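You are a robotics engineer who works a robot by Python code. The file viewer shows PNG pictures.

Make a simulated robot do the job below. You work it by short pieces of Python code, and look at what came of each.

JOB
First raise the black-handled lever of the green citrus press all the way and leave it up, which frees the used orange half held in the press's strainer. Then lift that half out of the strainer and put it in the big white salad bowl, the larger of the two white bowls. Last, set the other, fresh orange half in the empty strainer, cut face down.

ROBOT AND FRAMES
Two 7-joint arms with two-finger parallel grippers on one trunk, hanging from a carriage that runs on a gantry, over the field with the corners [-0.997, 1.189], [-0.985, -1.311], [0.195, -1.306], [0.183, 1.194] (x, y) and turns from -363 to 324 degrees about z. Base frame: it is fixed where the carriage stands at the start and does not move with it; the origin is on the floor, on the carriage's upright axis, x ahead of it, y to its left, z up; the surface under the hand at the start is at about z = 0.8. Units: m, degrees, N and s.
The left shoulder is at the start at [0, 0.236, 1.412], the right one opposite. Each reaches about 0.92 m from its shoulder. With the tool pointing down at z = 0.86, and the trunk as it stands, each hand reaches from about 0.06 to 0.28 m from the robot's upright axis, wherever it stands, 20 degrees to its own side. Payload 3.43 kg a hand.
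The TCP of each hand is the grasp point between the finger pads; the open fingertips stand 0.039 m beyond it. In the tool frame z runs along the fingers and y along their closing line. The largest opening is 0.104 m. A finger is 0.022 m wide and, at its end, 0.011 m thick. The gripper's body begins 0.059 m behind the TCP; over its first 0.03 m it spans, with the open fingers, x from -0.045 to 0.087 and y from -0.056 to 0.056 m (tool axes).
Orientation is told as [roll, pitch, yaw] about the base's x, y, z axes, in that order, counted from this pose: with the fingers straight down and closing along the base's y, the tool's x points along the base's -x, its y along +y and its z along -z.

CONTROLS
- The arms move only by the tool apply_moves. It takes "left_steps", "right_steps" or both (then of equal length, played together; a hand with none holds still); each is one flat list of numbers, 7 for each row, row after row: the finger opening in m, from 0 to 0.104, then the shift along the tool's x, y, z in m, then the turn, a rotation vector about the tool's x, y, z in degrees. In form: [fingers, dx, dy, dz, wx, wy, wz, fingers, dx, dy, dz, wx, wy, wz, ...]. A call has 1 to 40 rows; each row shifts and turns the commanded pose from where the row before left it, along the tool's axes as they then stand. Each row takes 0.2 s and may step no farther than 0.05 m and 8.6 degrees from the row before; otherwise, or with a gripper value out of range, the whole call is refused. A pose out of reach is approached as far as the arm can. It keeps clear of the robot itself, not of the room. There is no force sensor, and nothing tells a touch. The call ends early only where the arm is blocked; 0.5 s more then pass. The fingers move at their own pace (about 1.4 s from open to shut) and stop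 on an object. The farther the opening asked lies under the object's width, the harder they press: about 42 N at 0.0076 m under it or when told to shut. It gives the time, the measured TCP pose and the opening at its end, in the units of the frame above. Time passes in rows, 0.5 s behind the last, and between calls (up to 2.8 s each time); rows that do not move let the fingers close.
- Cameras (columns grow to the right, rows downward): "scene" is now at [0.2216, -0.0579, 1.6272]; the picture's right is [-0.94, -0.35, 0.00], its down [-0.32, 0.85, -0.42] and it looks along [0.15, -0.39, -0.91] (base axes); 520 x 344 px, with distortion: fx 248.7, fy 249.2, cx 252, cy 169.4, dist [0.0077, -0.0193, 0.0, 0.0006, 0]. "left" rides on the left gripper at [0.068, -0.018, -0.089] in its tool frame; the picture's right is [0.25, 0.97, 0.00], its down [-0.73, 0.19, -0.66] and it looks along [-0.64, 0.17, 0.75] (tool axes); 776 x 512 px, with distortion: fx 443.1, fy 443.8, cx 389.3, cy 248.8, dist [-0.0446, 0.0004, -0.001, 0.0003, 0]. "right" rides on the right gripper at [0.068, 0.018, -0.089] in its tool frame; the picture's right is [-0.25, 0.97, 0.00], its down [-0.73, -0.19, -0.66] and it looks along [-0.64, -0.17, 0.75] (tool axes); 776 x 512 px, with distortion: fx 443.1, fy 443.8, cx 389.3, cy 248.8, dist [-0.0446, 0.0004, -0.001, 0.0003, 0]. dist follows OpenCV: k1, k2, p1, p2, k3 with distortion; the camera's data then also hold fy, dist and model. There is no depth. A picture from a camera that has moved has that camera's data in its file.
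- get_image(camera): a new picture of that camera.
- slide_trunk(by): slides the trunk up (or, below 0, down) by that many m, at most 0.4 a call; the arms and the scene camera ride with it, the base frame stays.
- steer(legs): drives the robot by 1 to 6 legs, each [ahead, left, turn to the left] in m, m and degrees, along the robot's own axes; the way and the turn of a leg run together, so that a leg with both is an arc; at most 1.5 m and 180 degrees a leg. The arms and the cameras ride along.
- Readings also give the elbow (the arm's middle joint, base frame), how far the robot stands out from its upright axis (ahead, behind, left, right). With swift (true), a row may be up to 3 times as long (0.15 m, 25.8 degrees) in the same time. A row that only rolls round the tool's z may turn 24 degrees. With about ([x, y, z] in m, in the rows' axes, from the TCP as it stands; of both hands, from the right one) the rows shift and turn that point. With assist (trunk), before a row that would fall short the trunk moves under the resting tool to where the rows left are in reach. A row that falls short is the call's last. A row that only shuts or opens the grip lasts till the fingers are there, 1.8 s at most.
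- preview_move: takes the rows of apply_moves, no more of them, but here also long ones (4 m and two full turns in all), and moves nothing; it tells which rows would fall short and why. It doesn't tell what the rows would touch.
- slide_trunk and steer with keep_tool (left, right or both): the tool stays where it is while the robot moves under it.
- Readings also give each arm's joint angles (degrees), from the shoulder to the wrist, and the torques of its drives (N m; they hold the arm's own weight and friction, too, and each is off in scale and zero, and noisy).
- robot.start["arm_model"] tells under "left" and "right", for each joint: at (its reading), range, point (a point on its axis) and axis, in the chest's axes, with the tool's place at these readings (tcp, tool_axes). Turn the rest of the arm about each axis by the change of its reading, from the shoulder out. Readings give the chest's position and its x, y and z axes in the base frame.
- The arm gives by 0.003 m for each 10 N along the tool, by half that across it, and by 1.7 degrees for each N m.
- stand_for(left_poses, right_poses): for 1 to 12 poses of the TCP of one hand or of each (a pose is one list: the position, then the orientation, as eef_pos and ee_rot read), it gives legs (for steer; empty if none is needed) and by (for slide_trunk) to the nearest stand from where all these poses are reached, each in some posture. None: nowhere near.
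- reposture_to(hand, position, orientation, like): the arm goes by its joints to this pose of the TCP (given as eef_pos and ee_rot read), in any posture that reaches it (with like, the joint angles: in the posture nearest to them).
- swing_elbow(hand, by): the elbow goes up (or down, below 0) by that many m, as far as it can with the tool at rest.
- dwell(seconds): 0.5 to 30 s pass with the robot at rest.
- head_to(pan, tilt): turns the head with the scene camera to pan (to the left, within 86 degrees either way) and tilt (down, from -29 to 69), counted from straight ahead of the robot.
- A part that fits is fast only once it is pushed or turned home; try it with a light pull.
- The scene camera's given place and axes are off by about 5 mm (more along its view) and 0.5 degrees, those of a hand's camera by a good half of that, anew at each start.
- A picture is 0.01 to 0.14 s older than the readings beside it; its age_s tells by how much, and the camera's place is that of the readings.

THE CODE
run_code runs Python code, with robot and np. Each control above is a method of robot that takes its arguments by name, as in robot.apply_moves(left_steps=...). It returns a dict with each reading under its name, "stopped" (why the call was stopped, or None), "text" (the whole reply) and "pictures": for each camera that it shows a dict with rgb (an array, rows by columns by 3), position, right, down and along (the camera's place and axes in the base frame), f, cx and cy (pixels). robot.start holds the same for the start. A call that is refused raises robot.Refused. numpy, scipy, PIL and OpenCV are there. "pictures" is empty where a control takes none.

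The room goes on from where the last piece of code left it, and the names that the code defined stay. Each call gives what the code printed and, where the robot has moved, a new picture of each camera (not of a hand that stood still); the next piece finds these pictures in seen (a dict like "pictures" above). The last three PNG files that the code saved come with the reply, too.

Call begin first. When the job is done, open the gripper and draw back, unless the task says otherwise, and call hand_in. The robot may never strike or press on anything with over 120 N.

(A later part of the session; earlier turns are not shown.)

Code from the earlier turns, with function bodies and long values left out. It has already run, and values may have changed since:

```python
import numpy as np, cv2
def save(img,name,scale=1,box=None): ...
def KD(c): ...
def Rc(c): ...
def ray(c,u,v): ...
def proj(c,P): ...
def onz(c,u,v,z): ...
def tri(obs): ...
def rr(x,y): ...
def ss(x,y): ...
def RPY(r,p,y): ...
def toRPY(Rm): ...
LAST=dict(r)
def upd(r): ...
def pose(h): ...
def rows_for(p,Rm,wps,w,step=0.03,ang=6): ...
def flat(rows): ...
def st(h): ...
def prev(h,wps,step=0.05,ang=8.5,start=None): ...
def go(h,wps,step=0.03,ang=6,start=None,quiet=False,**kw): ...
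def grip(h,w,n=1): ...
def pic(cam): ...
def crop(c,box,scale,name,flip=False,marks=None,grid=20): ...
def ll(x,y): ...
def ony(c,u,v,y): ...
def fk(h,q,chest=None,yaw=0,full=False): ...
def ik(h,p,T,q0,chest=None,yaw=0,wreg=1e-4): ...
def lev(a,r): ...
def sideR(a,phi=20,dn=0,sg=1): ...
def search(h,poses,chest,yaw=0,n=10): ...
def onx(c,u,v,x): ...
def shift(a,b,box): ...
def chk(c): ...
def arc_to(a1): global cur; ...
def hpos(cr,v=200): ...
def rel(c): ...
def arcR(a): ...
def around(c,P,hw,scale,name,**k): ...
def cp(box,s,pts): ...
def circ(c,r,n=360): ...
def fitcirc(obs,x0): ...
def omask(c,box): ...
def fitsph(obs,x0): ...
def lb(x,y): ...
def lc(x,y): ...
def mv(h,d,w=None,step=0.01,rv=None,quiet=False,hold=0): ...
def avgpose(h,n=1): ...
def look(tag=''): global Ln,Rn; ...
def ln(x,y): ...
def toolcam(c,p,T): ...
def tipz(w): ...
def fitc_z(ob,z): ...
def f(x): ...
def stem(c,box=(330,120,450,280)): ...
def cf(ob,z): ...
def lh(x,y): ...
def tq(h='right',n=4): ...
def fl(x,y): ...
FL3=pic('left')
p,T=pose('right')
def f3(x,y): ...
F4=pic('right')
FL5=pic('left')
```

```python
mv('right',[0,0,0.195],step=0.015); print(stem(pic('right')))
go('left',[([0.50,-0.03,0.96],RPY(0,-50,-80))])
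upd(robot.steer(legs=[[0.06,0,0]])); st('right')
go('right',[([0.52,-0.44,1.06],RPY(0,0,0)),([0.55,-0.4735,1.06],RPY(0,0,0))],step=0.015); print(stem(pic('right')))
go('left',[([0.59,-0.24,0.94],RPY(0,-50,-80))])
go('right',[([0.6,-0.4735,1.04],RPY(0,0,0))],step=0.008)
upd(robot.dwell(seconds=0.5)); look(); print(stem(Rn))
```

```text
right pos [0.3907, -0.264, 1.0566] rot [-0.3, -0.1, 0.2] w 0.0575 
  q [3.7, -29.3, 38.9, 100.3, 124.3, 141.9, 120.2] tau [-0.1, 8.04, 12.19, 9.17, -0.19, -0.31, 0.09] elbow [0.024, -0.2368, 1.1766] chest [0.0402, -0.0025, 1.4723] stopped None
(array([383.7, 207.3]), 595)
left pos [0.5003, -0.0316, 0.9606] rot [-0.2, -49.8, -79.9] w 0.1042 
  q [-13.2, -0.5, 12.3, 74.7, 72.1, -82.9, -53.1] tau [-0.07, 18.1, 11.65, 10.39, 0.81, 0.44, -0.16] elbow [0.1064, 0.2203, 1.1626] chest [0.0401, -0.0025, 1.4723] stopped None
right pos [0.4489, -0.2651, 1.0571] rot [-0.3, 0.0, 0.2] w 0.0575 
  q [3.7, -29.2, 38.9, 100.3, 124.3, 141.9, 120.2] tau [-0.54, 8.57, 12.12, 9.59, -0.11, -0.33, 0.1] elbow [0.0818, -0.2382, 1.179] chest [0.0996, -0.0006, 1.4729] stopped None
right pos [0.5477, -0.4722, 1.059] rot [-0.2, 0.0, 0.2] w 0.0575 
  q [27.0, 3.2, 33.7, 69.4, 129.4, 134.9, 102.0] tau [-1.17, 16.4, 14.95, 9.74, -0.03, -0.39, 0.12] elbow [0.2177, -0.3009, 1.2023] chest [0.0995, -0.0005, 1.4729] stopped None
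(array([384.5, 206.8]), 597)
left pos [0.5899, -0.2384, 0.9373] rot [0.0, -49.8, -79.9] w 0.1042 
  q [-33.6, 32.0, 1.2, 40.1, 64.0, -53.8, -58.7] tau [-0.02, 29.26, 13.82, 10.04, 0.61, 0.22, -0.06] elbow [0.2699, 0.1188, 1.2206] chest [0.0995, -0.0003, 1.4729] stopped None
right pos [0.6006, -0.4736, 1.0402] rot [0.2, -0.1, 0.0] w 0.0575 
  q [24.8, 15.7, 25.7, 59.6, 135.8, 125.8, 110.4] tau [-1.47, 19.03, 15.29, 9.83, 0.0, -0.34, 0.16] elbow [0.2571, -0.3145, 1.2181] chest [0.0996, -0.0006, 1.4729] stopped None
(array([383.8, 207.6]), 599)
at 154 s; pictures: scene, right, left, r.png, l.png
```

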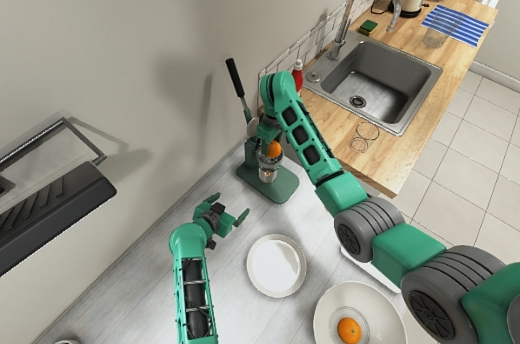

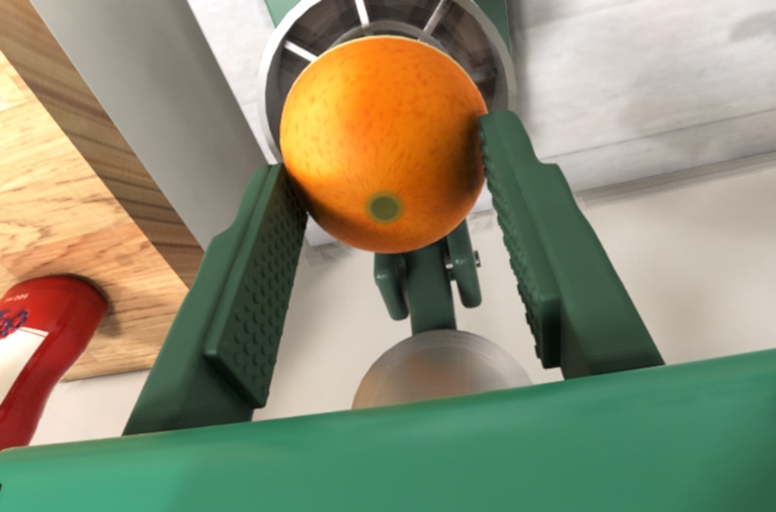

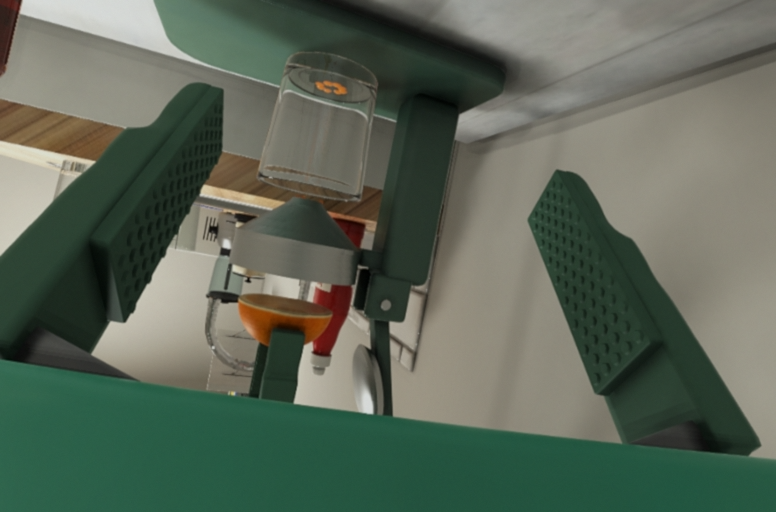

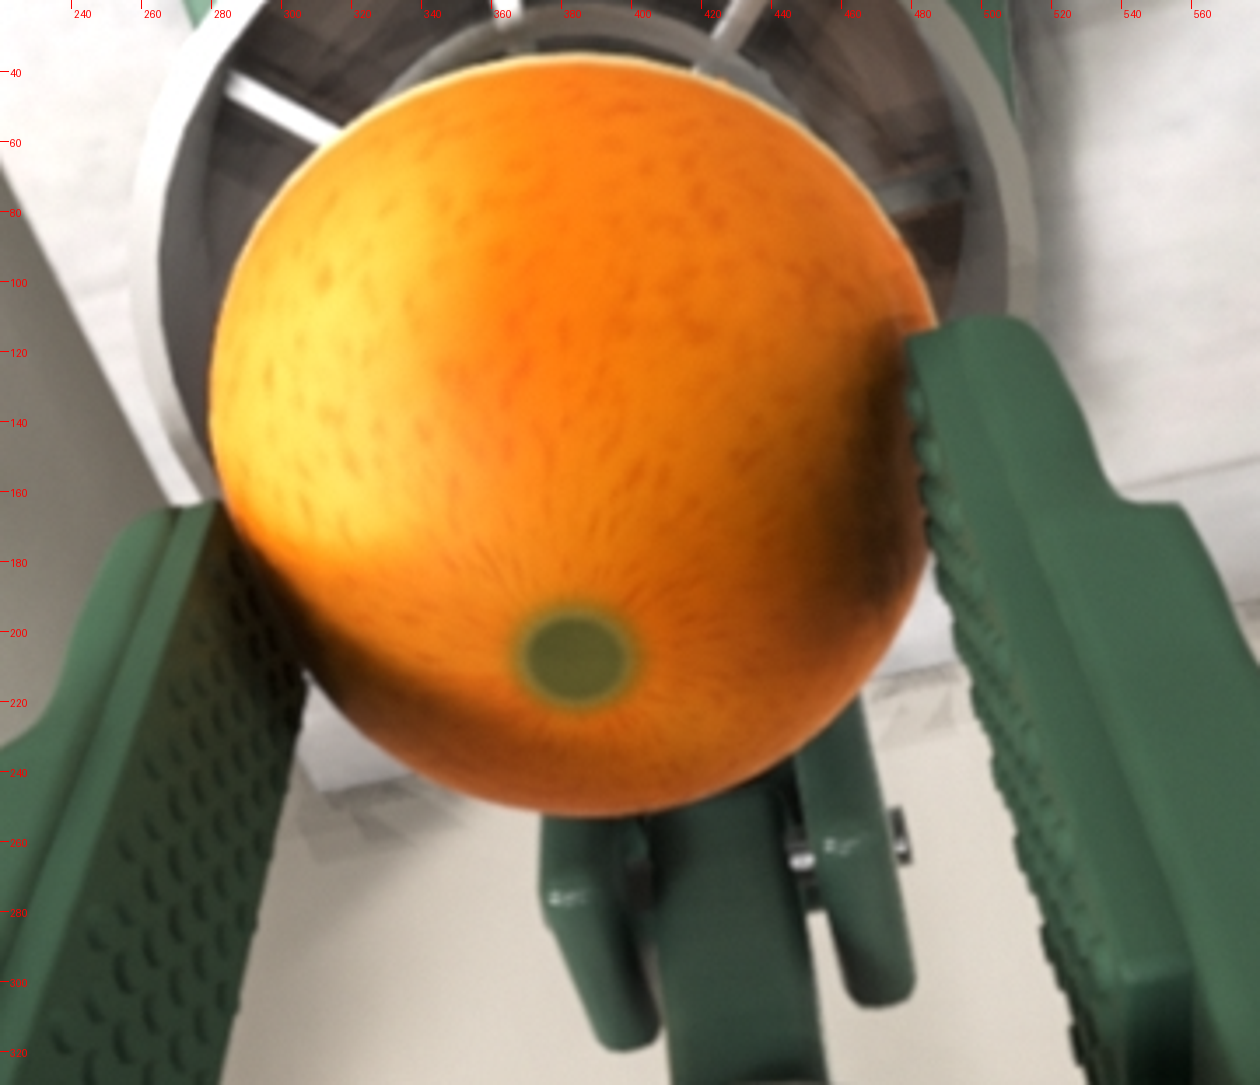

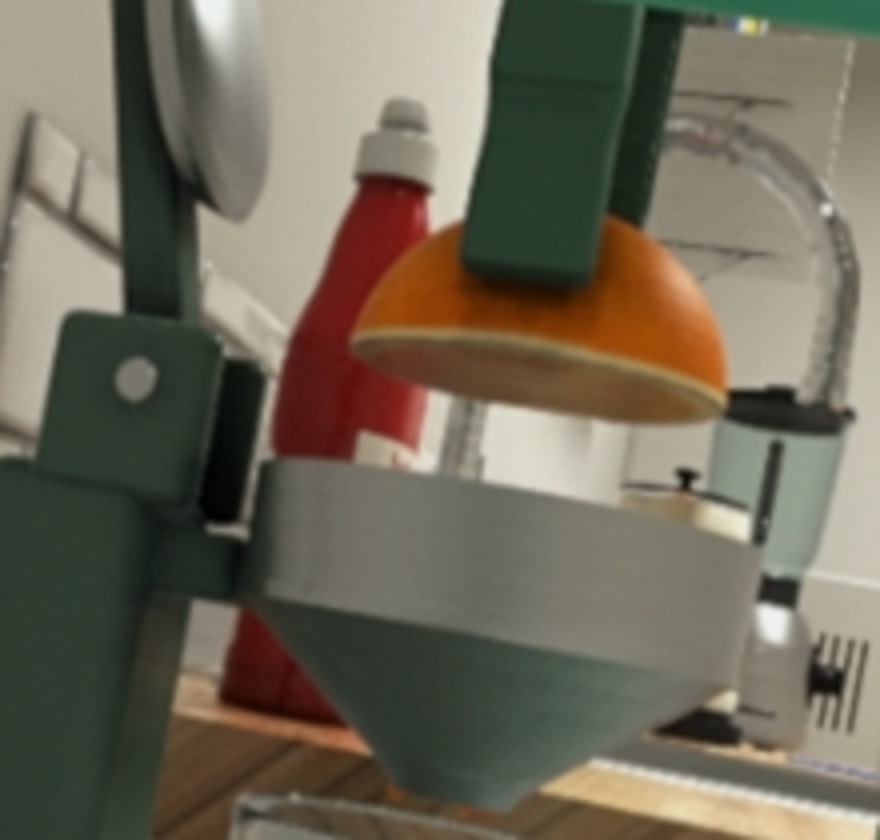

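```python
mv('right',[0,0,-0.030],step=0.005)
upd(robot.dwell(seconds=0.5)); look(); print(stem(Rn)); Lp=Ln
```

```text
right pos [0.6017, -0.4744, 1.0107] rot [0.2, -0.1, -0.1] w 0.0575 
  q [24.8, 16.9, 22.3, 58.1, 139.4, 119.9, 114.0] tau [-0.58, 18.91, 15.63, 9.75, -0.1, -0.33, 0.14] elbow [0.2613, -0.3143, 1.2156] chest [0.0996, -0.0006, 1.4729] stopped None
(array([383.6, 207.7]), 609)
at 156 s; pictures: scene, right, r.png, l.png
```

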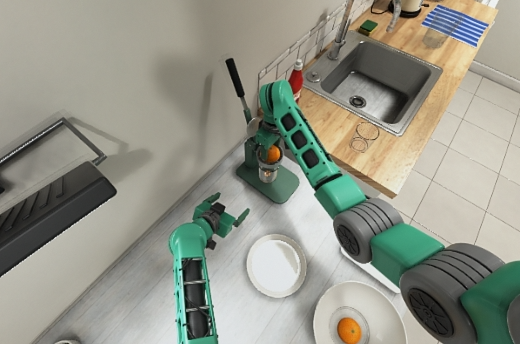

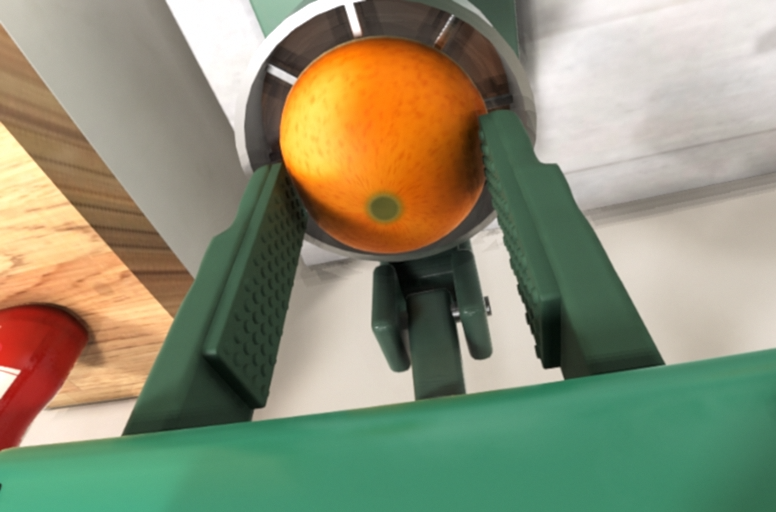

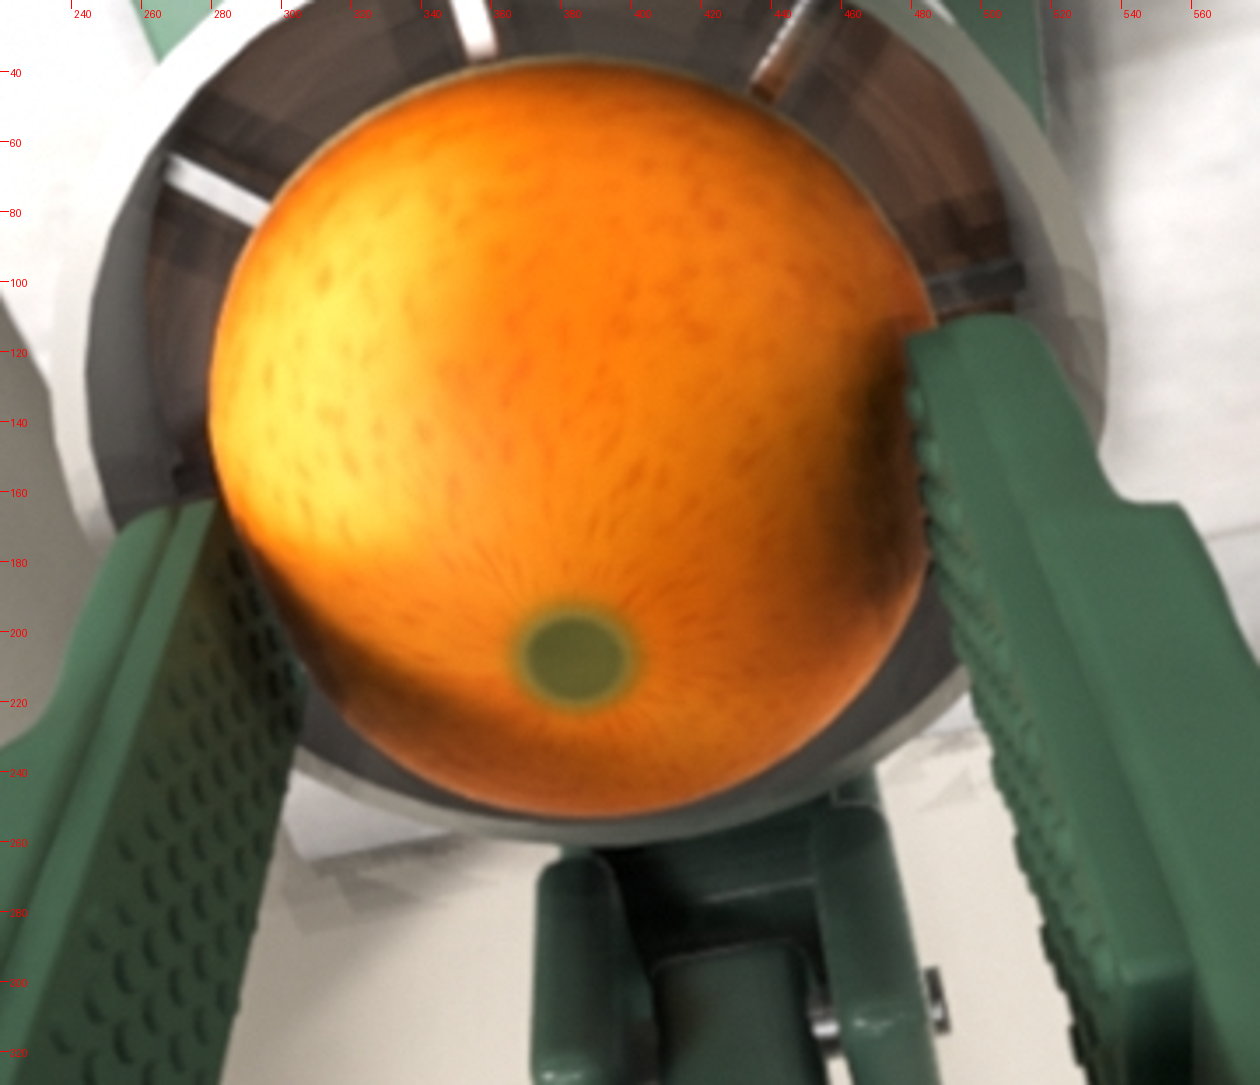

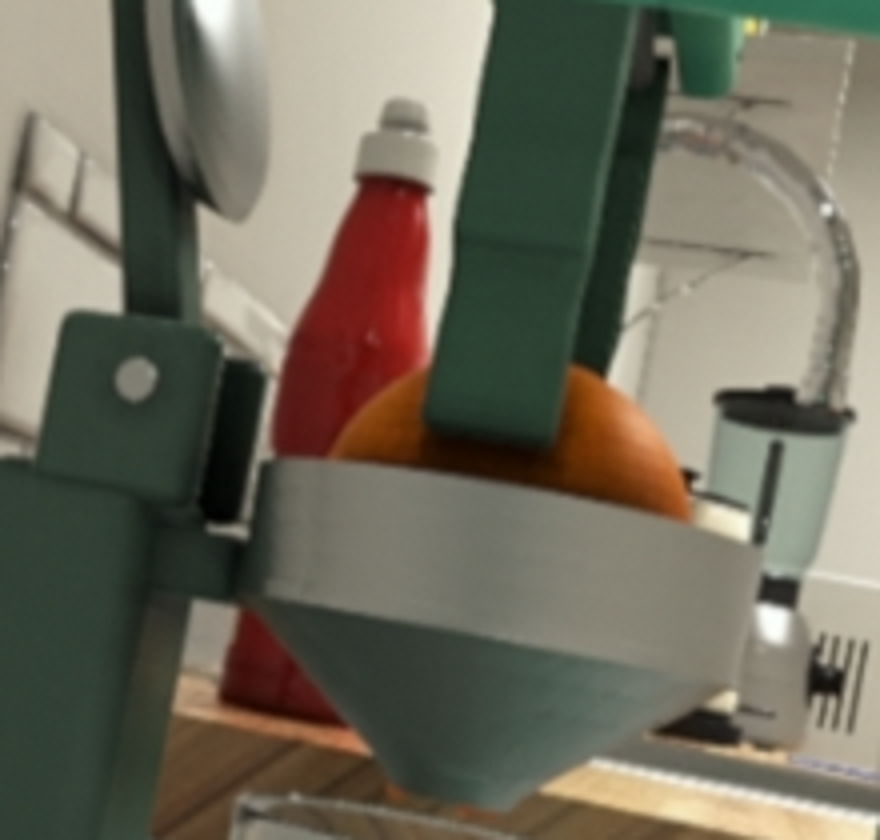

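```python
t0=np.array([-0.8,18.9,15.3,9.5,-0.1,-0.33,0.14])
for dz in (0.005,0.002,0.002,0.0015,0.0015,0.0015):
    mv('right',[0,0,-dz],step=0.003,quiet=True); d=np.array(LAST['right_joint torques'])-t0
    print(LAST['right_eef_pos'],LAST['right_width'],d[1:6].round(2),stem(pic('right')))
    if d[1:4].sum()<-2.0: break
look(); print(shift(Lp,Ln,(365,270,412,322)))
```

```text
[0.6005, -0.4745, 1.006] 0.0575 [ 0.77 -0.01  0.07  0.05 -0.05] (array([383.7, 207.7]), 590)
[0.6008, -0.4734, 1.0045] 0.0575 [0.54 0.18 0.13 0.09 0.  ] (array([383.6, 207.7]), 603)
[0.6023, -0.4729, 1.0037] 0.0575 [ 0.56  0.19 -0.07  0.01  0.01] (array([383.6, 207.8]), 586)
[0.6023, -0.4729, 1.0037] 0.0575 [0.09 0.27 0.17 0.04 0.01] (array([383.6, 207.7]), 593)
[0.6019, -0.4733, 1.0012] 0.0575 [ 0.8  -0.26 -0.19 -0.02 -0.03] (array([383.7, 208.1]), 589)
[0.6016, -0.4733, 1.0008] 0.0575 [-1.6  -0.89 -0.58  0.03  0.1 ] (array([383.6, 208. ]), 601)
[-0.27 -0.2   1.  ]
at 159 s; pictures: scene, right, r.png, l.png
```

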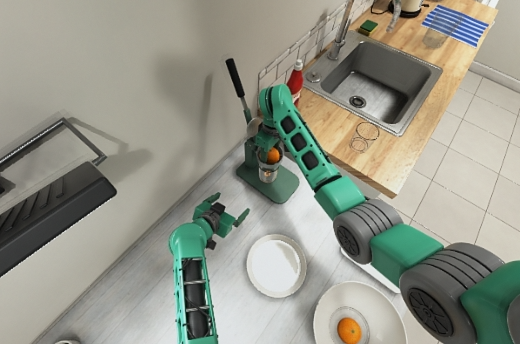

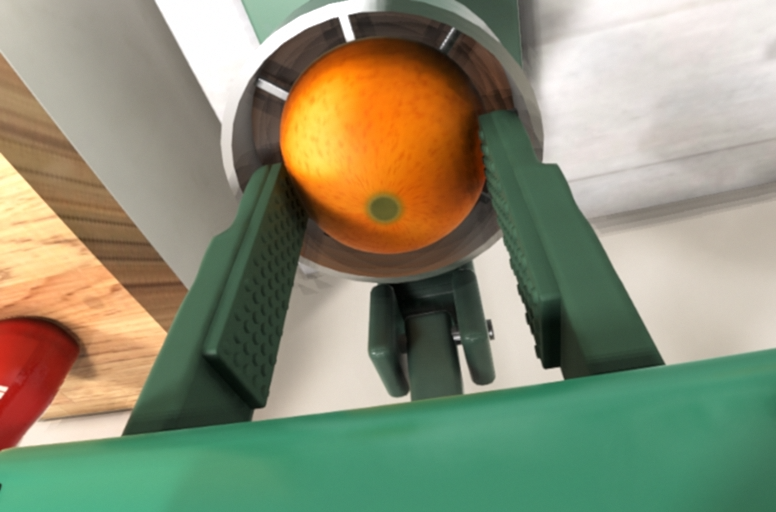

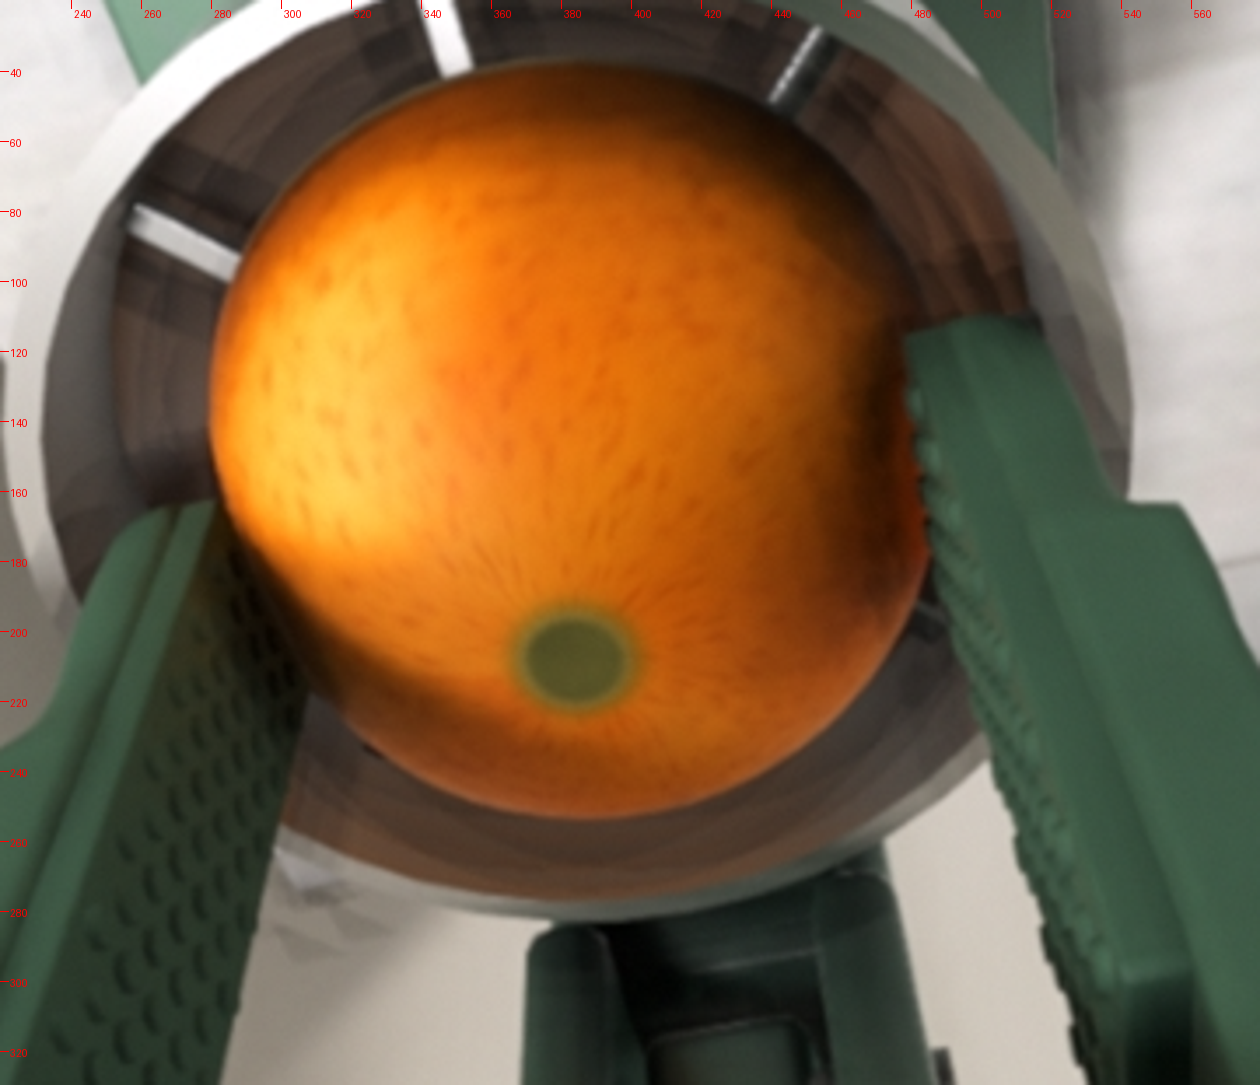

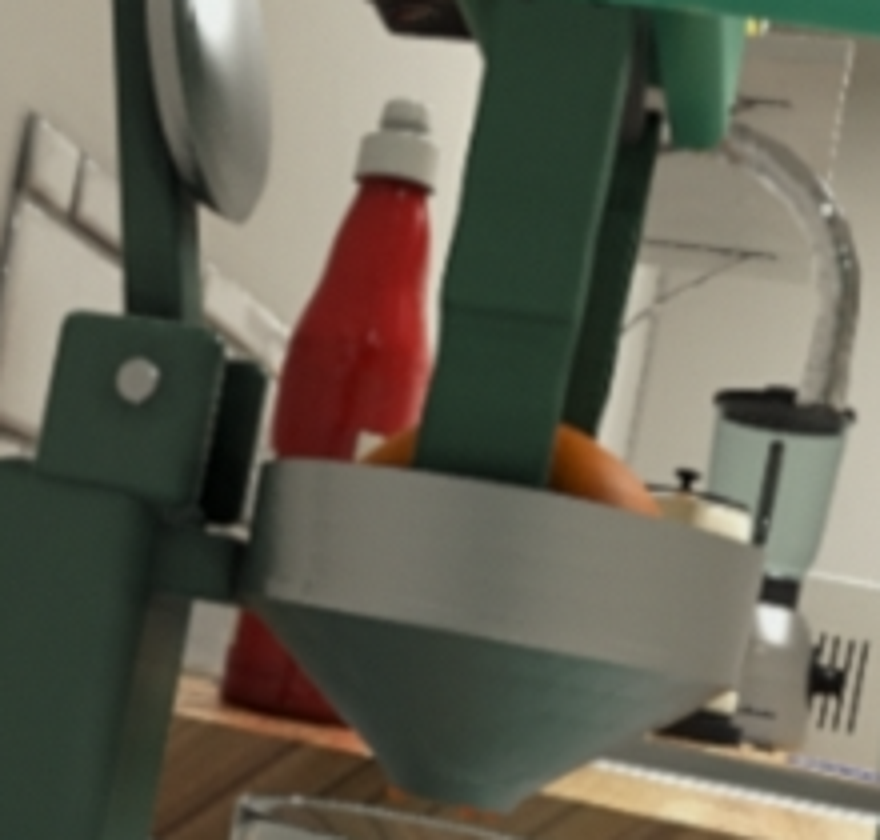

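```python
mv('right',[0,0,0.002],w=0.062,quiet=True)
grip('right',0.062,3); print(stem(pic('right')))
mv('right',[0,0,0.014],step=0.003); print(stem(pic('right')))
look(); print(shift(Lp,Ln,(365,270,412,322)))
```

```text
right pos [0.6019, -0.4737, 1.001] rot [0.4, 0.1, 0.0] w 0.0624 
  q [24.8, 17.6, 21.0, 57.0, 140.6, 118.0, 115.1] tau [-0.74, 18.44, 14.82, 9.0, -0.02, -0.27, 0.07] elbow [0.2593, -0.3143, 1.2156] chest [0.0996, -0.0006, 1.4729] stopped None
(array([385.6, 206.5]), 590)
right pos [0.6006, -0.4728, 1.0148] rot [0.4, 0.1, 0.0] w 0.0624 
  q [24.8, 16.9, 22.6, 58.1, 138.9, 121.0, 113.4] tau [-0.58, 19.67, 15.35, 9.49, -0.12, -0.26, 0.05] elbow [0.259, -0.3147, 1.2186] chest [0.0996, -0.0006, 1.4729] stopped None
(array([385.3, 206. ]), 603)
[-0.04 -0.1   1.  ]
at 162 s; pictures: scene, right, r.png, l.png
```

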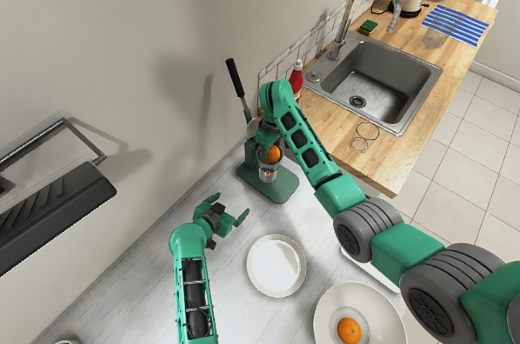

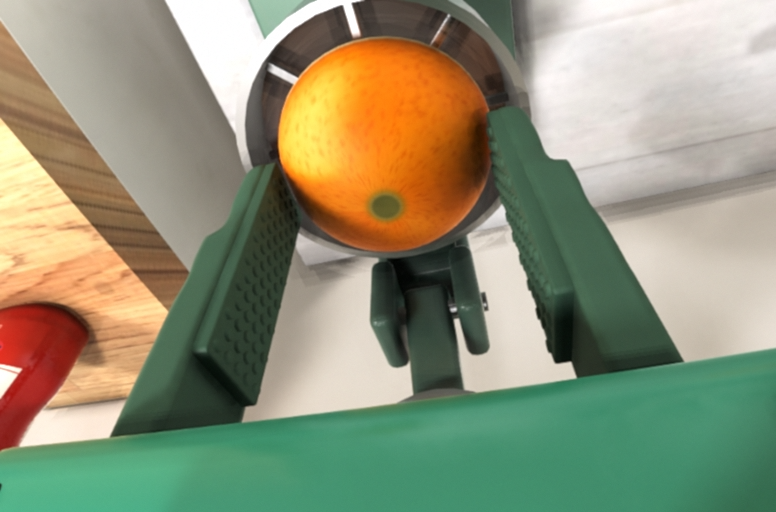

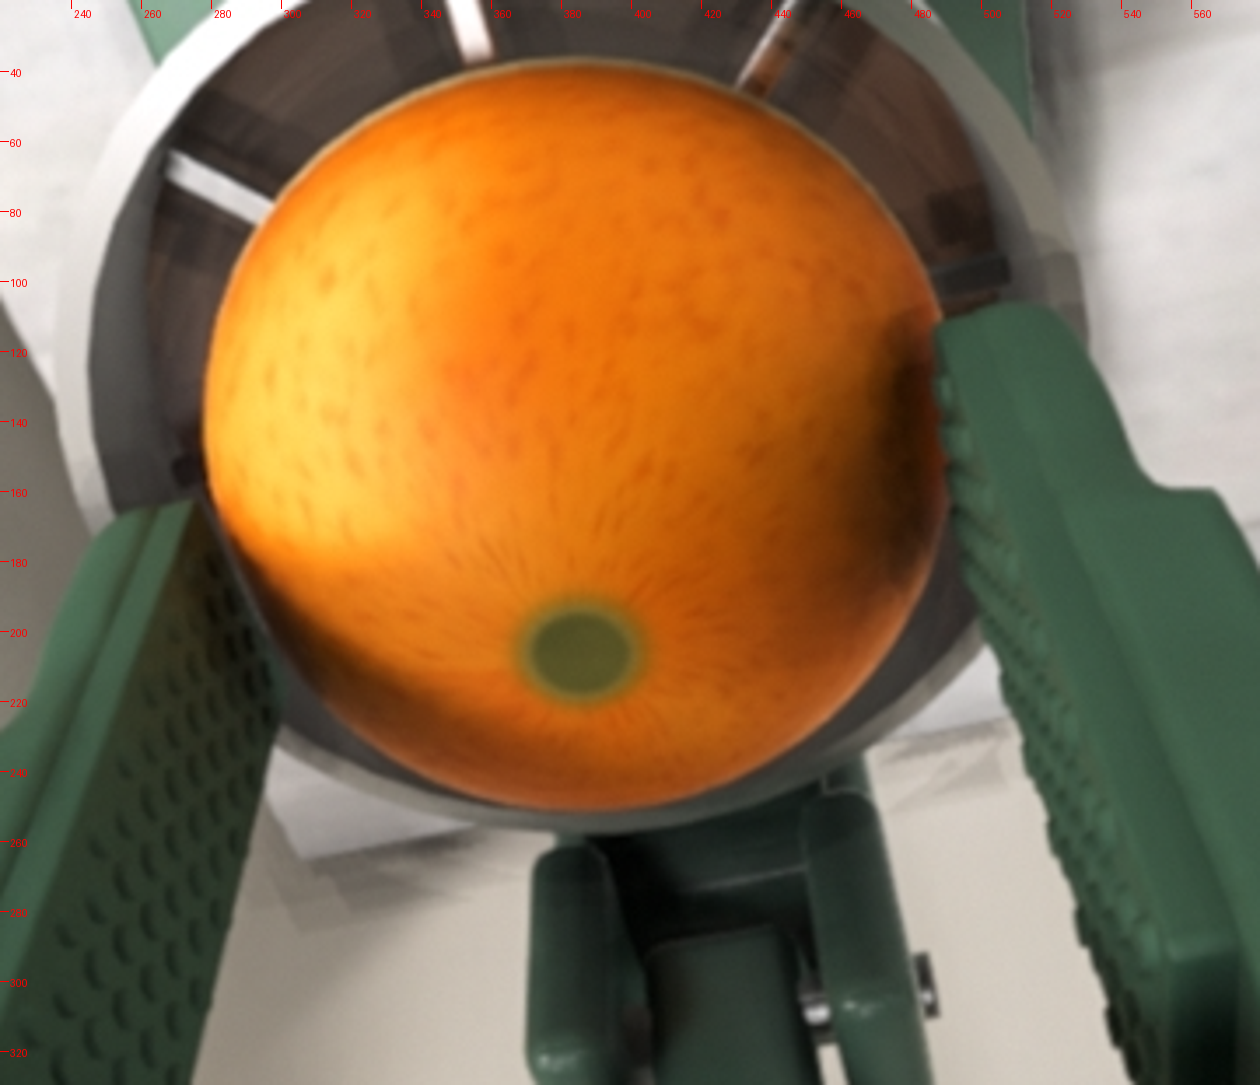

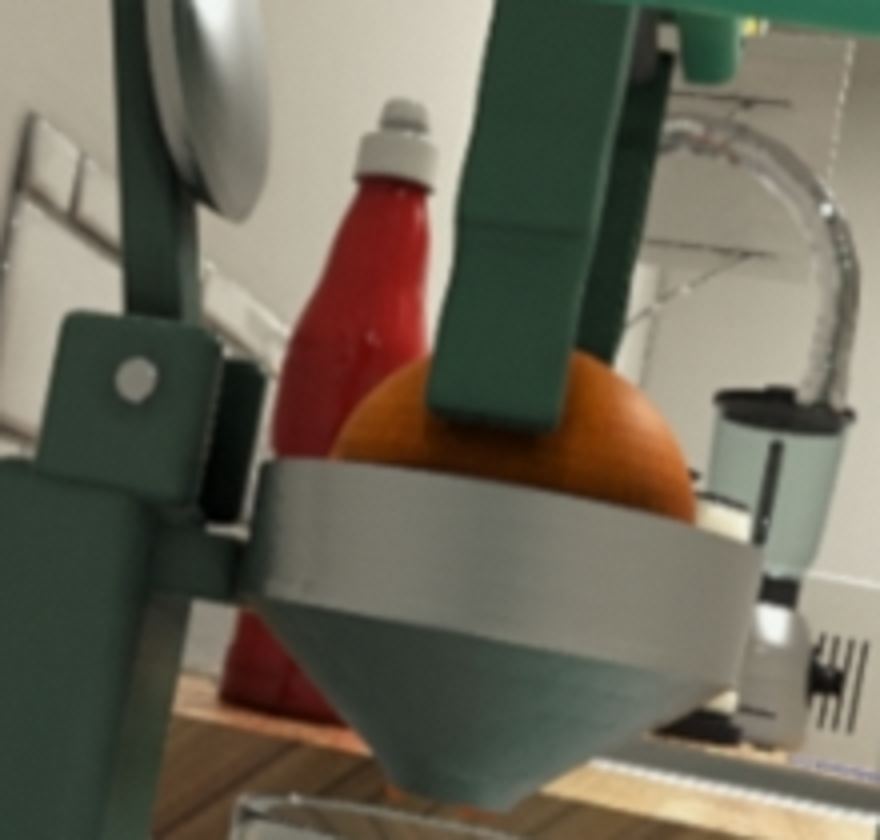

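```python
mv('right',[0,0,-0.0085],step=0.003); print(stem(pic('right')))
crop(pic('left'),(200,190,420,400),4,'l.png',flip=True,grid=0)
```

```text
right pos [0.6003, -0.473, 1.0051] rot [0.4, 0.2, 0.0] w 0.0624 
  q [24.8, 17.2, 21.5, 57.5, 140.0, 119.0, 114.5] tau [-0.85, 19.35, 15.38, 10.0, -0.04, -0.38, 0.16] elbow [0.26, -0.3099, 1.2153] chest [0.0995, -0.0005, 1.4729] stopped None
(array([385.5, 205.9]), 591)
at 162 s; pictures: scene, right, l.png
```

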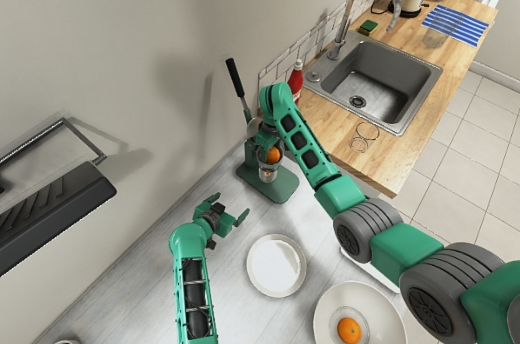

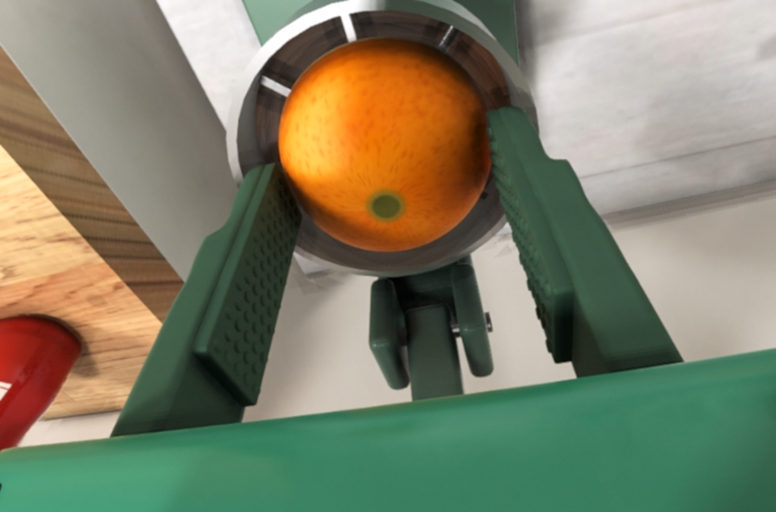

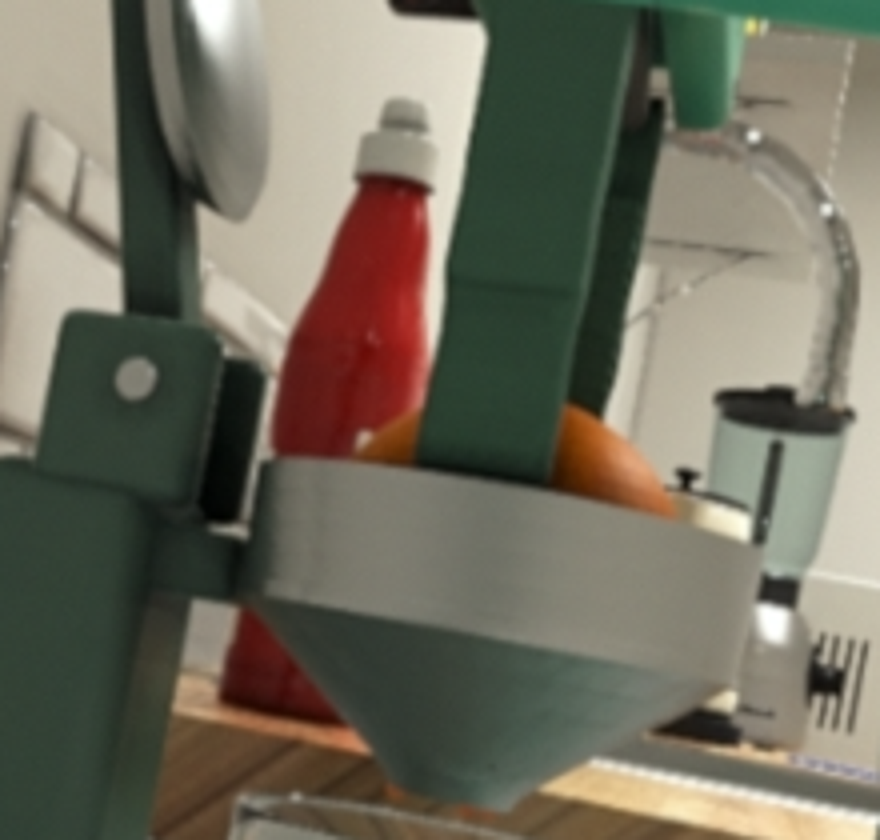

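```python
mv('right',[0,0,0.0012],w=0.0665,quiet=True)
grip('right',0.0665,3); print(stem(pic('right')))
mv('right',[0,0,0.012],step=0.004); print(stem(pic('right')))
look(); print(shift(Lp,Ln,(365,270,412,322)))
```

```text
right pos [0.6015, -0.4741, 1.0071] rot [0.4, 0.1, 0.0] w 0.0666 
  q [24.8, 17.4, 21.6, 57.4, 139.9, 119.3, 114.3] tau [-0.64, 18.96, 14.95, 9.1, -0.17, -0.3, 0.11] elbow [0.2583, -0.3131, 1.2177] chest [0.0996, -0.0006, 1.4729] stopped None
(array([385.7, 193.5]), 556)
right pos [0.6013, -0.4749, 1.0183] rot [0.4, 0.1, 0.0] w 0.0666 
  q [24.9, 16.8, 23.0, 58.3, 138.5, 121.6, 112.8] tau [-0.85, 18.58, 14.49, 9.06, -0.09, -0.21, 0.09] elbow [0.2578, -0.3157, 1.2162] chest [0.0996, -0.0006, 1.4729] stopped None
(array([389.5, 172.9]), 502)
[-0.08 -0.1   1.  ]
at 165 s; pictures: scene, right, r.png, l.png
```

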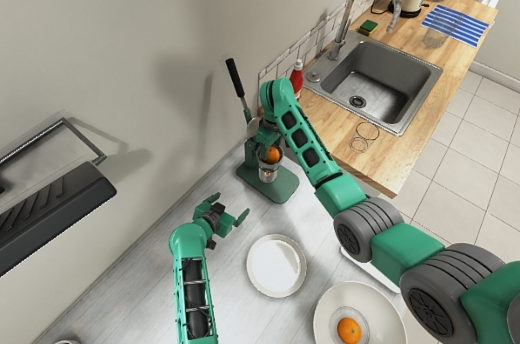

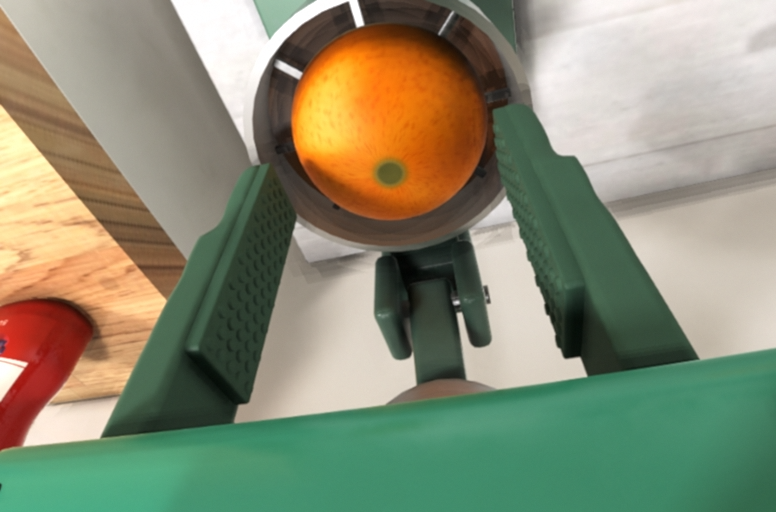

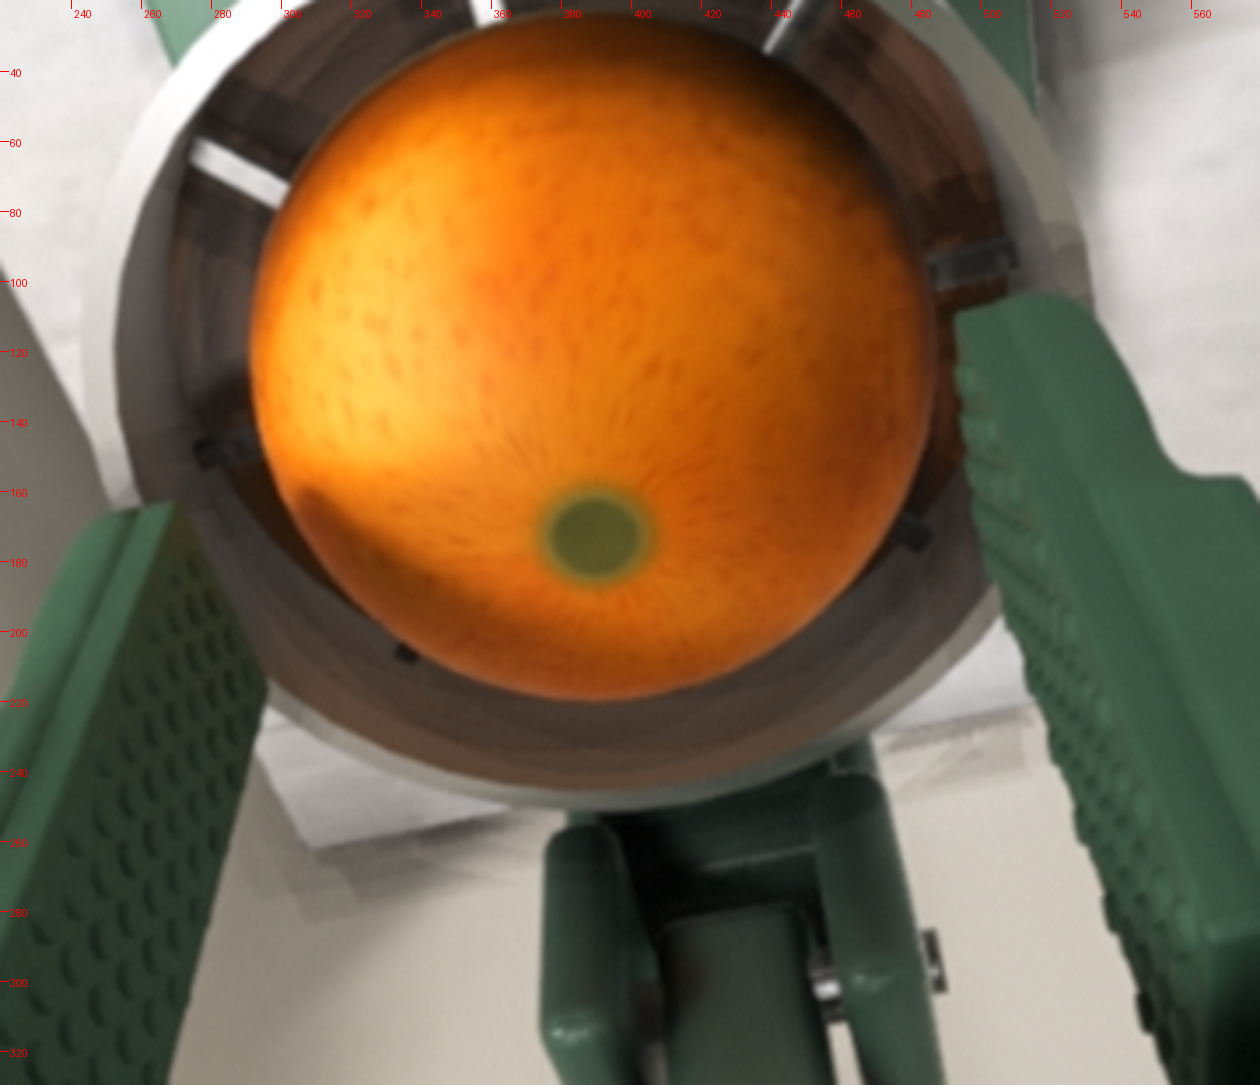

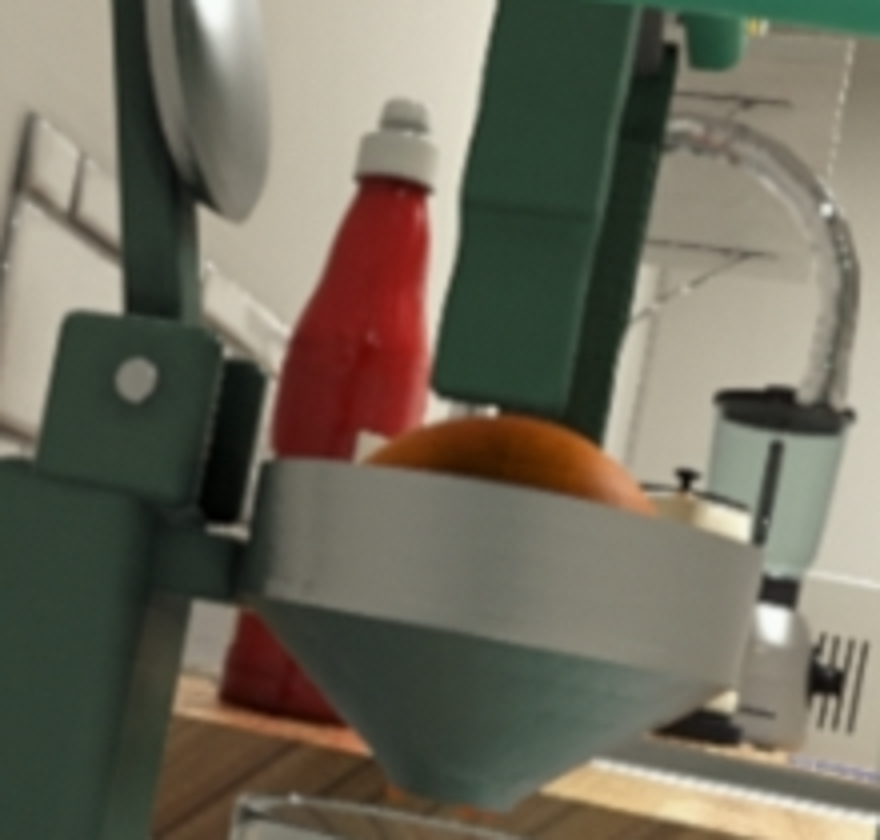

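```python
mv('right',[0,0,0.04],step=0.01,quiet=True)
go('right',[([0.54,-0.472,1.09],RPY(0,0,0),0.104),([0.45,-0.47,1.13],RPY(0,0,0))],step=0.02)
go('left',[([0.58,-0.02,0.99],RPY(0,-58,-80))])
upd(robot.dwell(seconds=3))
Lf=pic('left'); crop(Lf,(160,0,480,420),2.5,'l.png',flip=True,grid=0)
go('left',[([0.48,0.15,1.08],RPY(0,-15,-30))])
upd(robot.head_to(pan=-66,tilt=60))
Sf=pic('scene'); crop(Sf,(0,0,520,344),3,'s.png',grid=0,marks=[lev(107,0.2965),[0.601,-0.474,0.99],[0.094,-0.211,0.81],[0.376,-0.221,0.805],[0.328,-0.52,0.8]])
```

```text
right pos [0.449, -0.47, 1.1306] rot [-0.1, -0.3, -0.2] w 0.1036 
  q [33.2, -22.3, 59.0, 78.9, 114.5, 154.6, 80.9] tau [-0.89, 11.33, 14.4, 9.14, -0.11, -0.37, 0.18] elbow [0.1549, -0.274, 1.2151] chest [0.0998, -0.0006, 1.4734] stopped None
left pos [0.5815, -0.0193, 0.9915] rot [0.0, -58.1, -80.1] w 0.1042 
  q [-9.0, 2.6, 11.0, 73.2, 82.3, -85.5, -57.5] tau [-0.45, 19.63, 11.55, 9.83, 0.91, 0.41, -0.1] elbow [0.1852, 0.2213, 1.1632] chest [0.0996, -0.0011, 1.4722] stopped None
left pos [0.4772, 0.1487, 1.0815] rot [-0.1, -14.9, -29.6] w 0.1042 
  q [-9.6, -29.6, 35.2, 107.5, 47.5, -122.8, 24.3] tau [-0.58, 9.81, 10.94, 9.76, 0.26, 0.03, -0.06] elbow [0.0769, 0.2362, 1.1737] chest [0.0996, -0.001, 1.4722] stopped None
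at 177 s; pictures: scene, right, left, l.png, s.png
```

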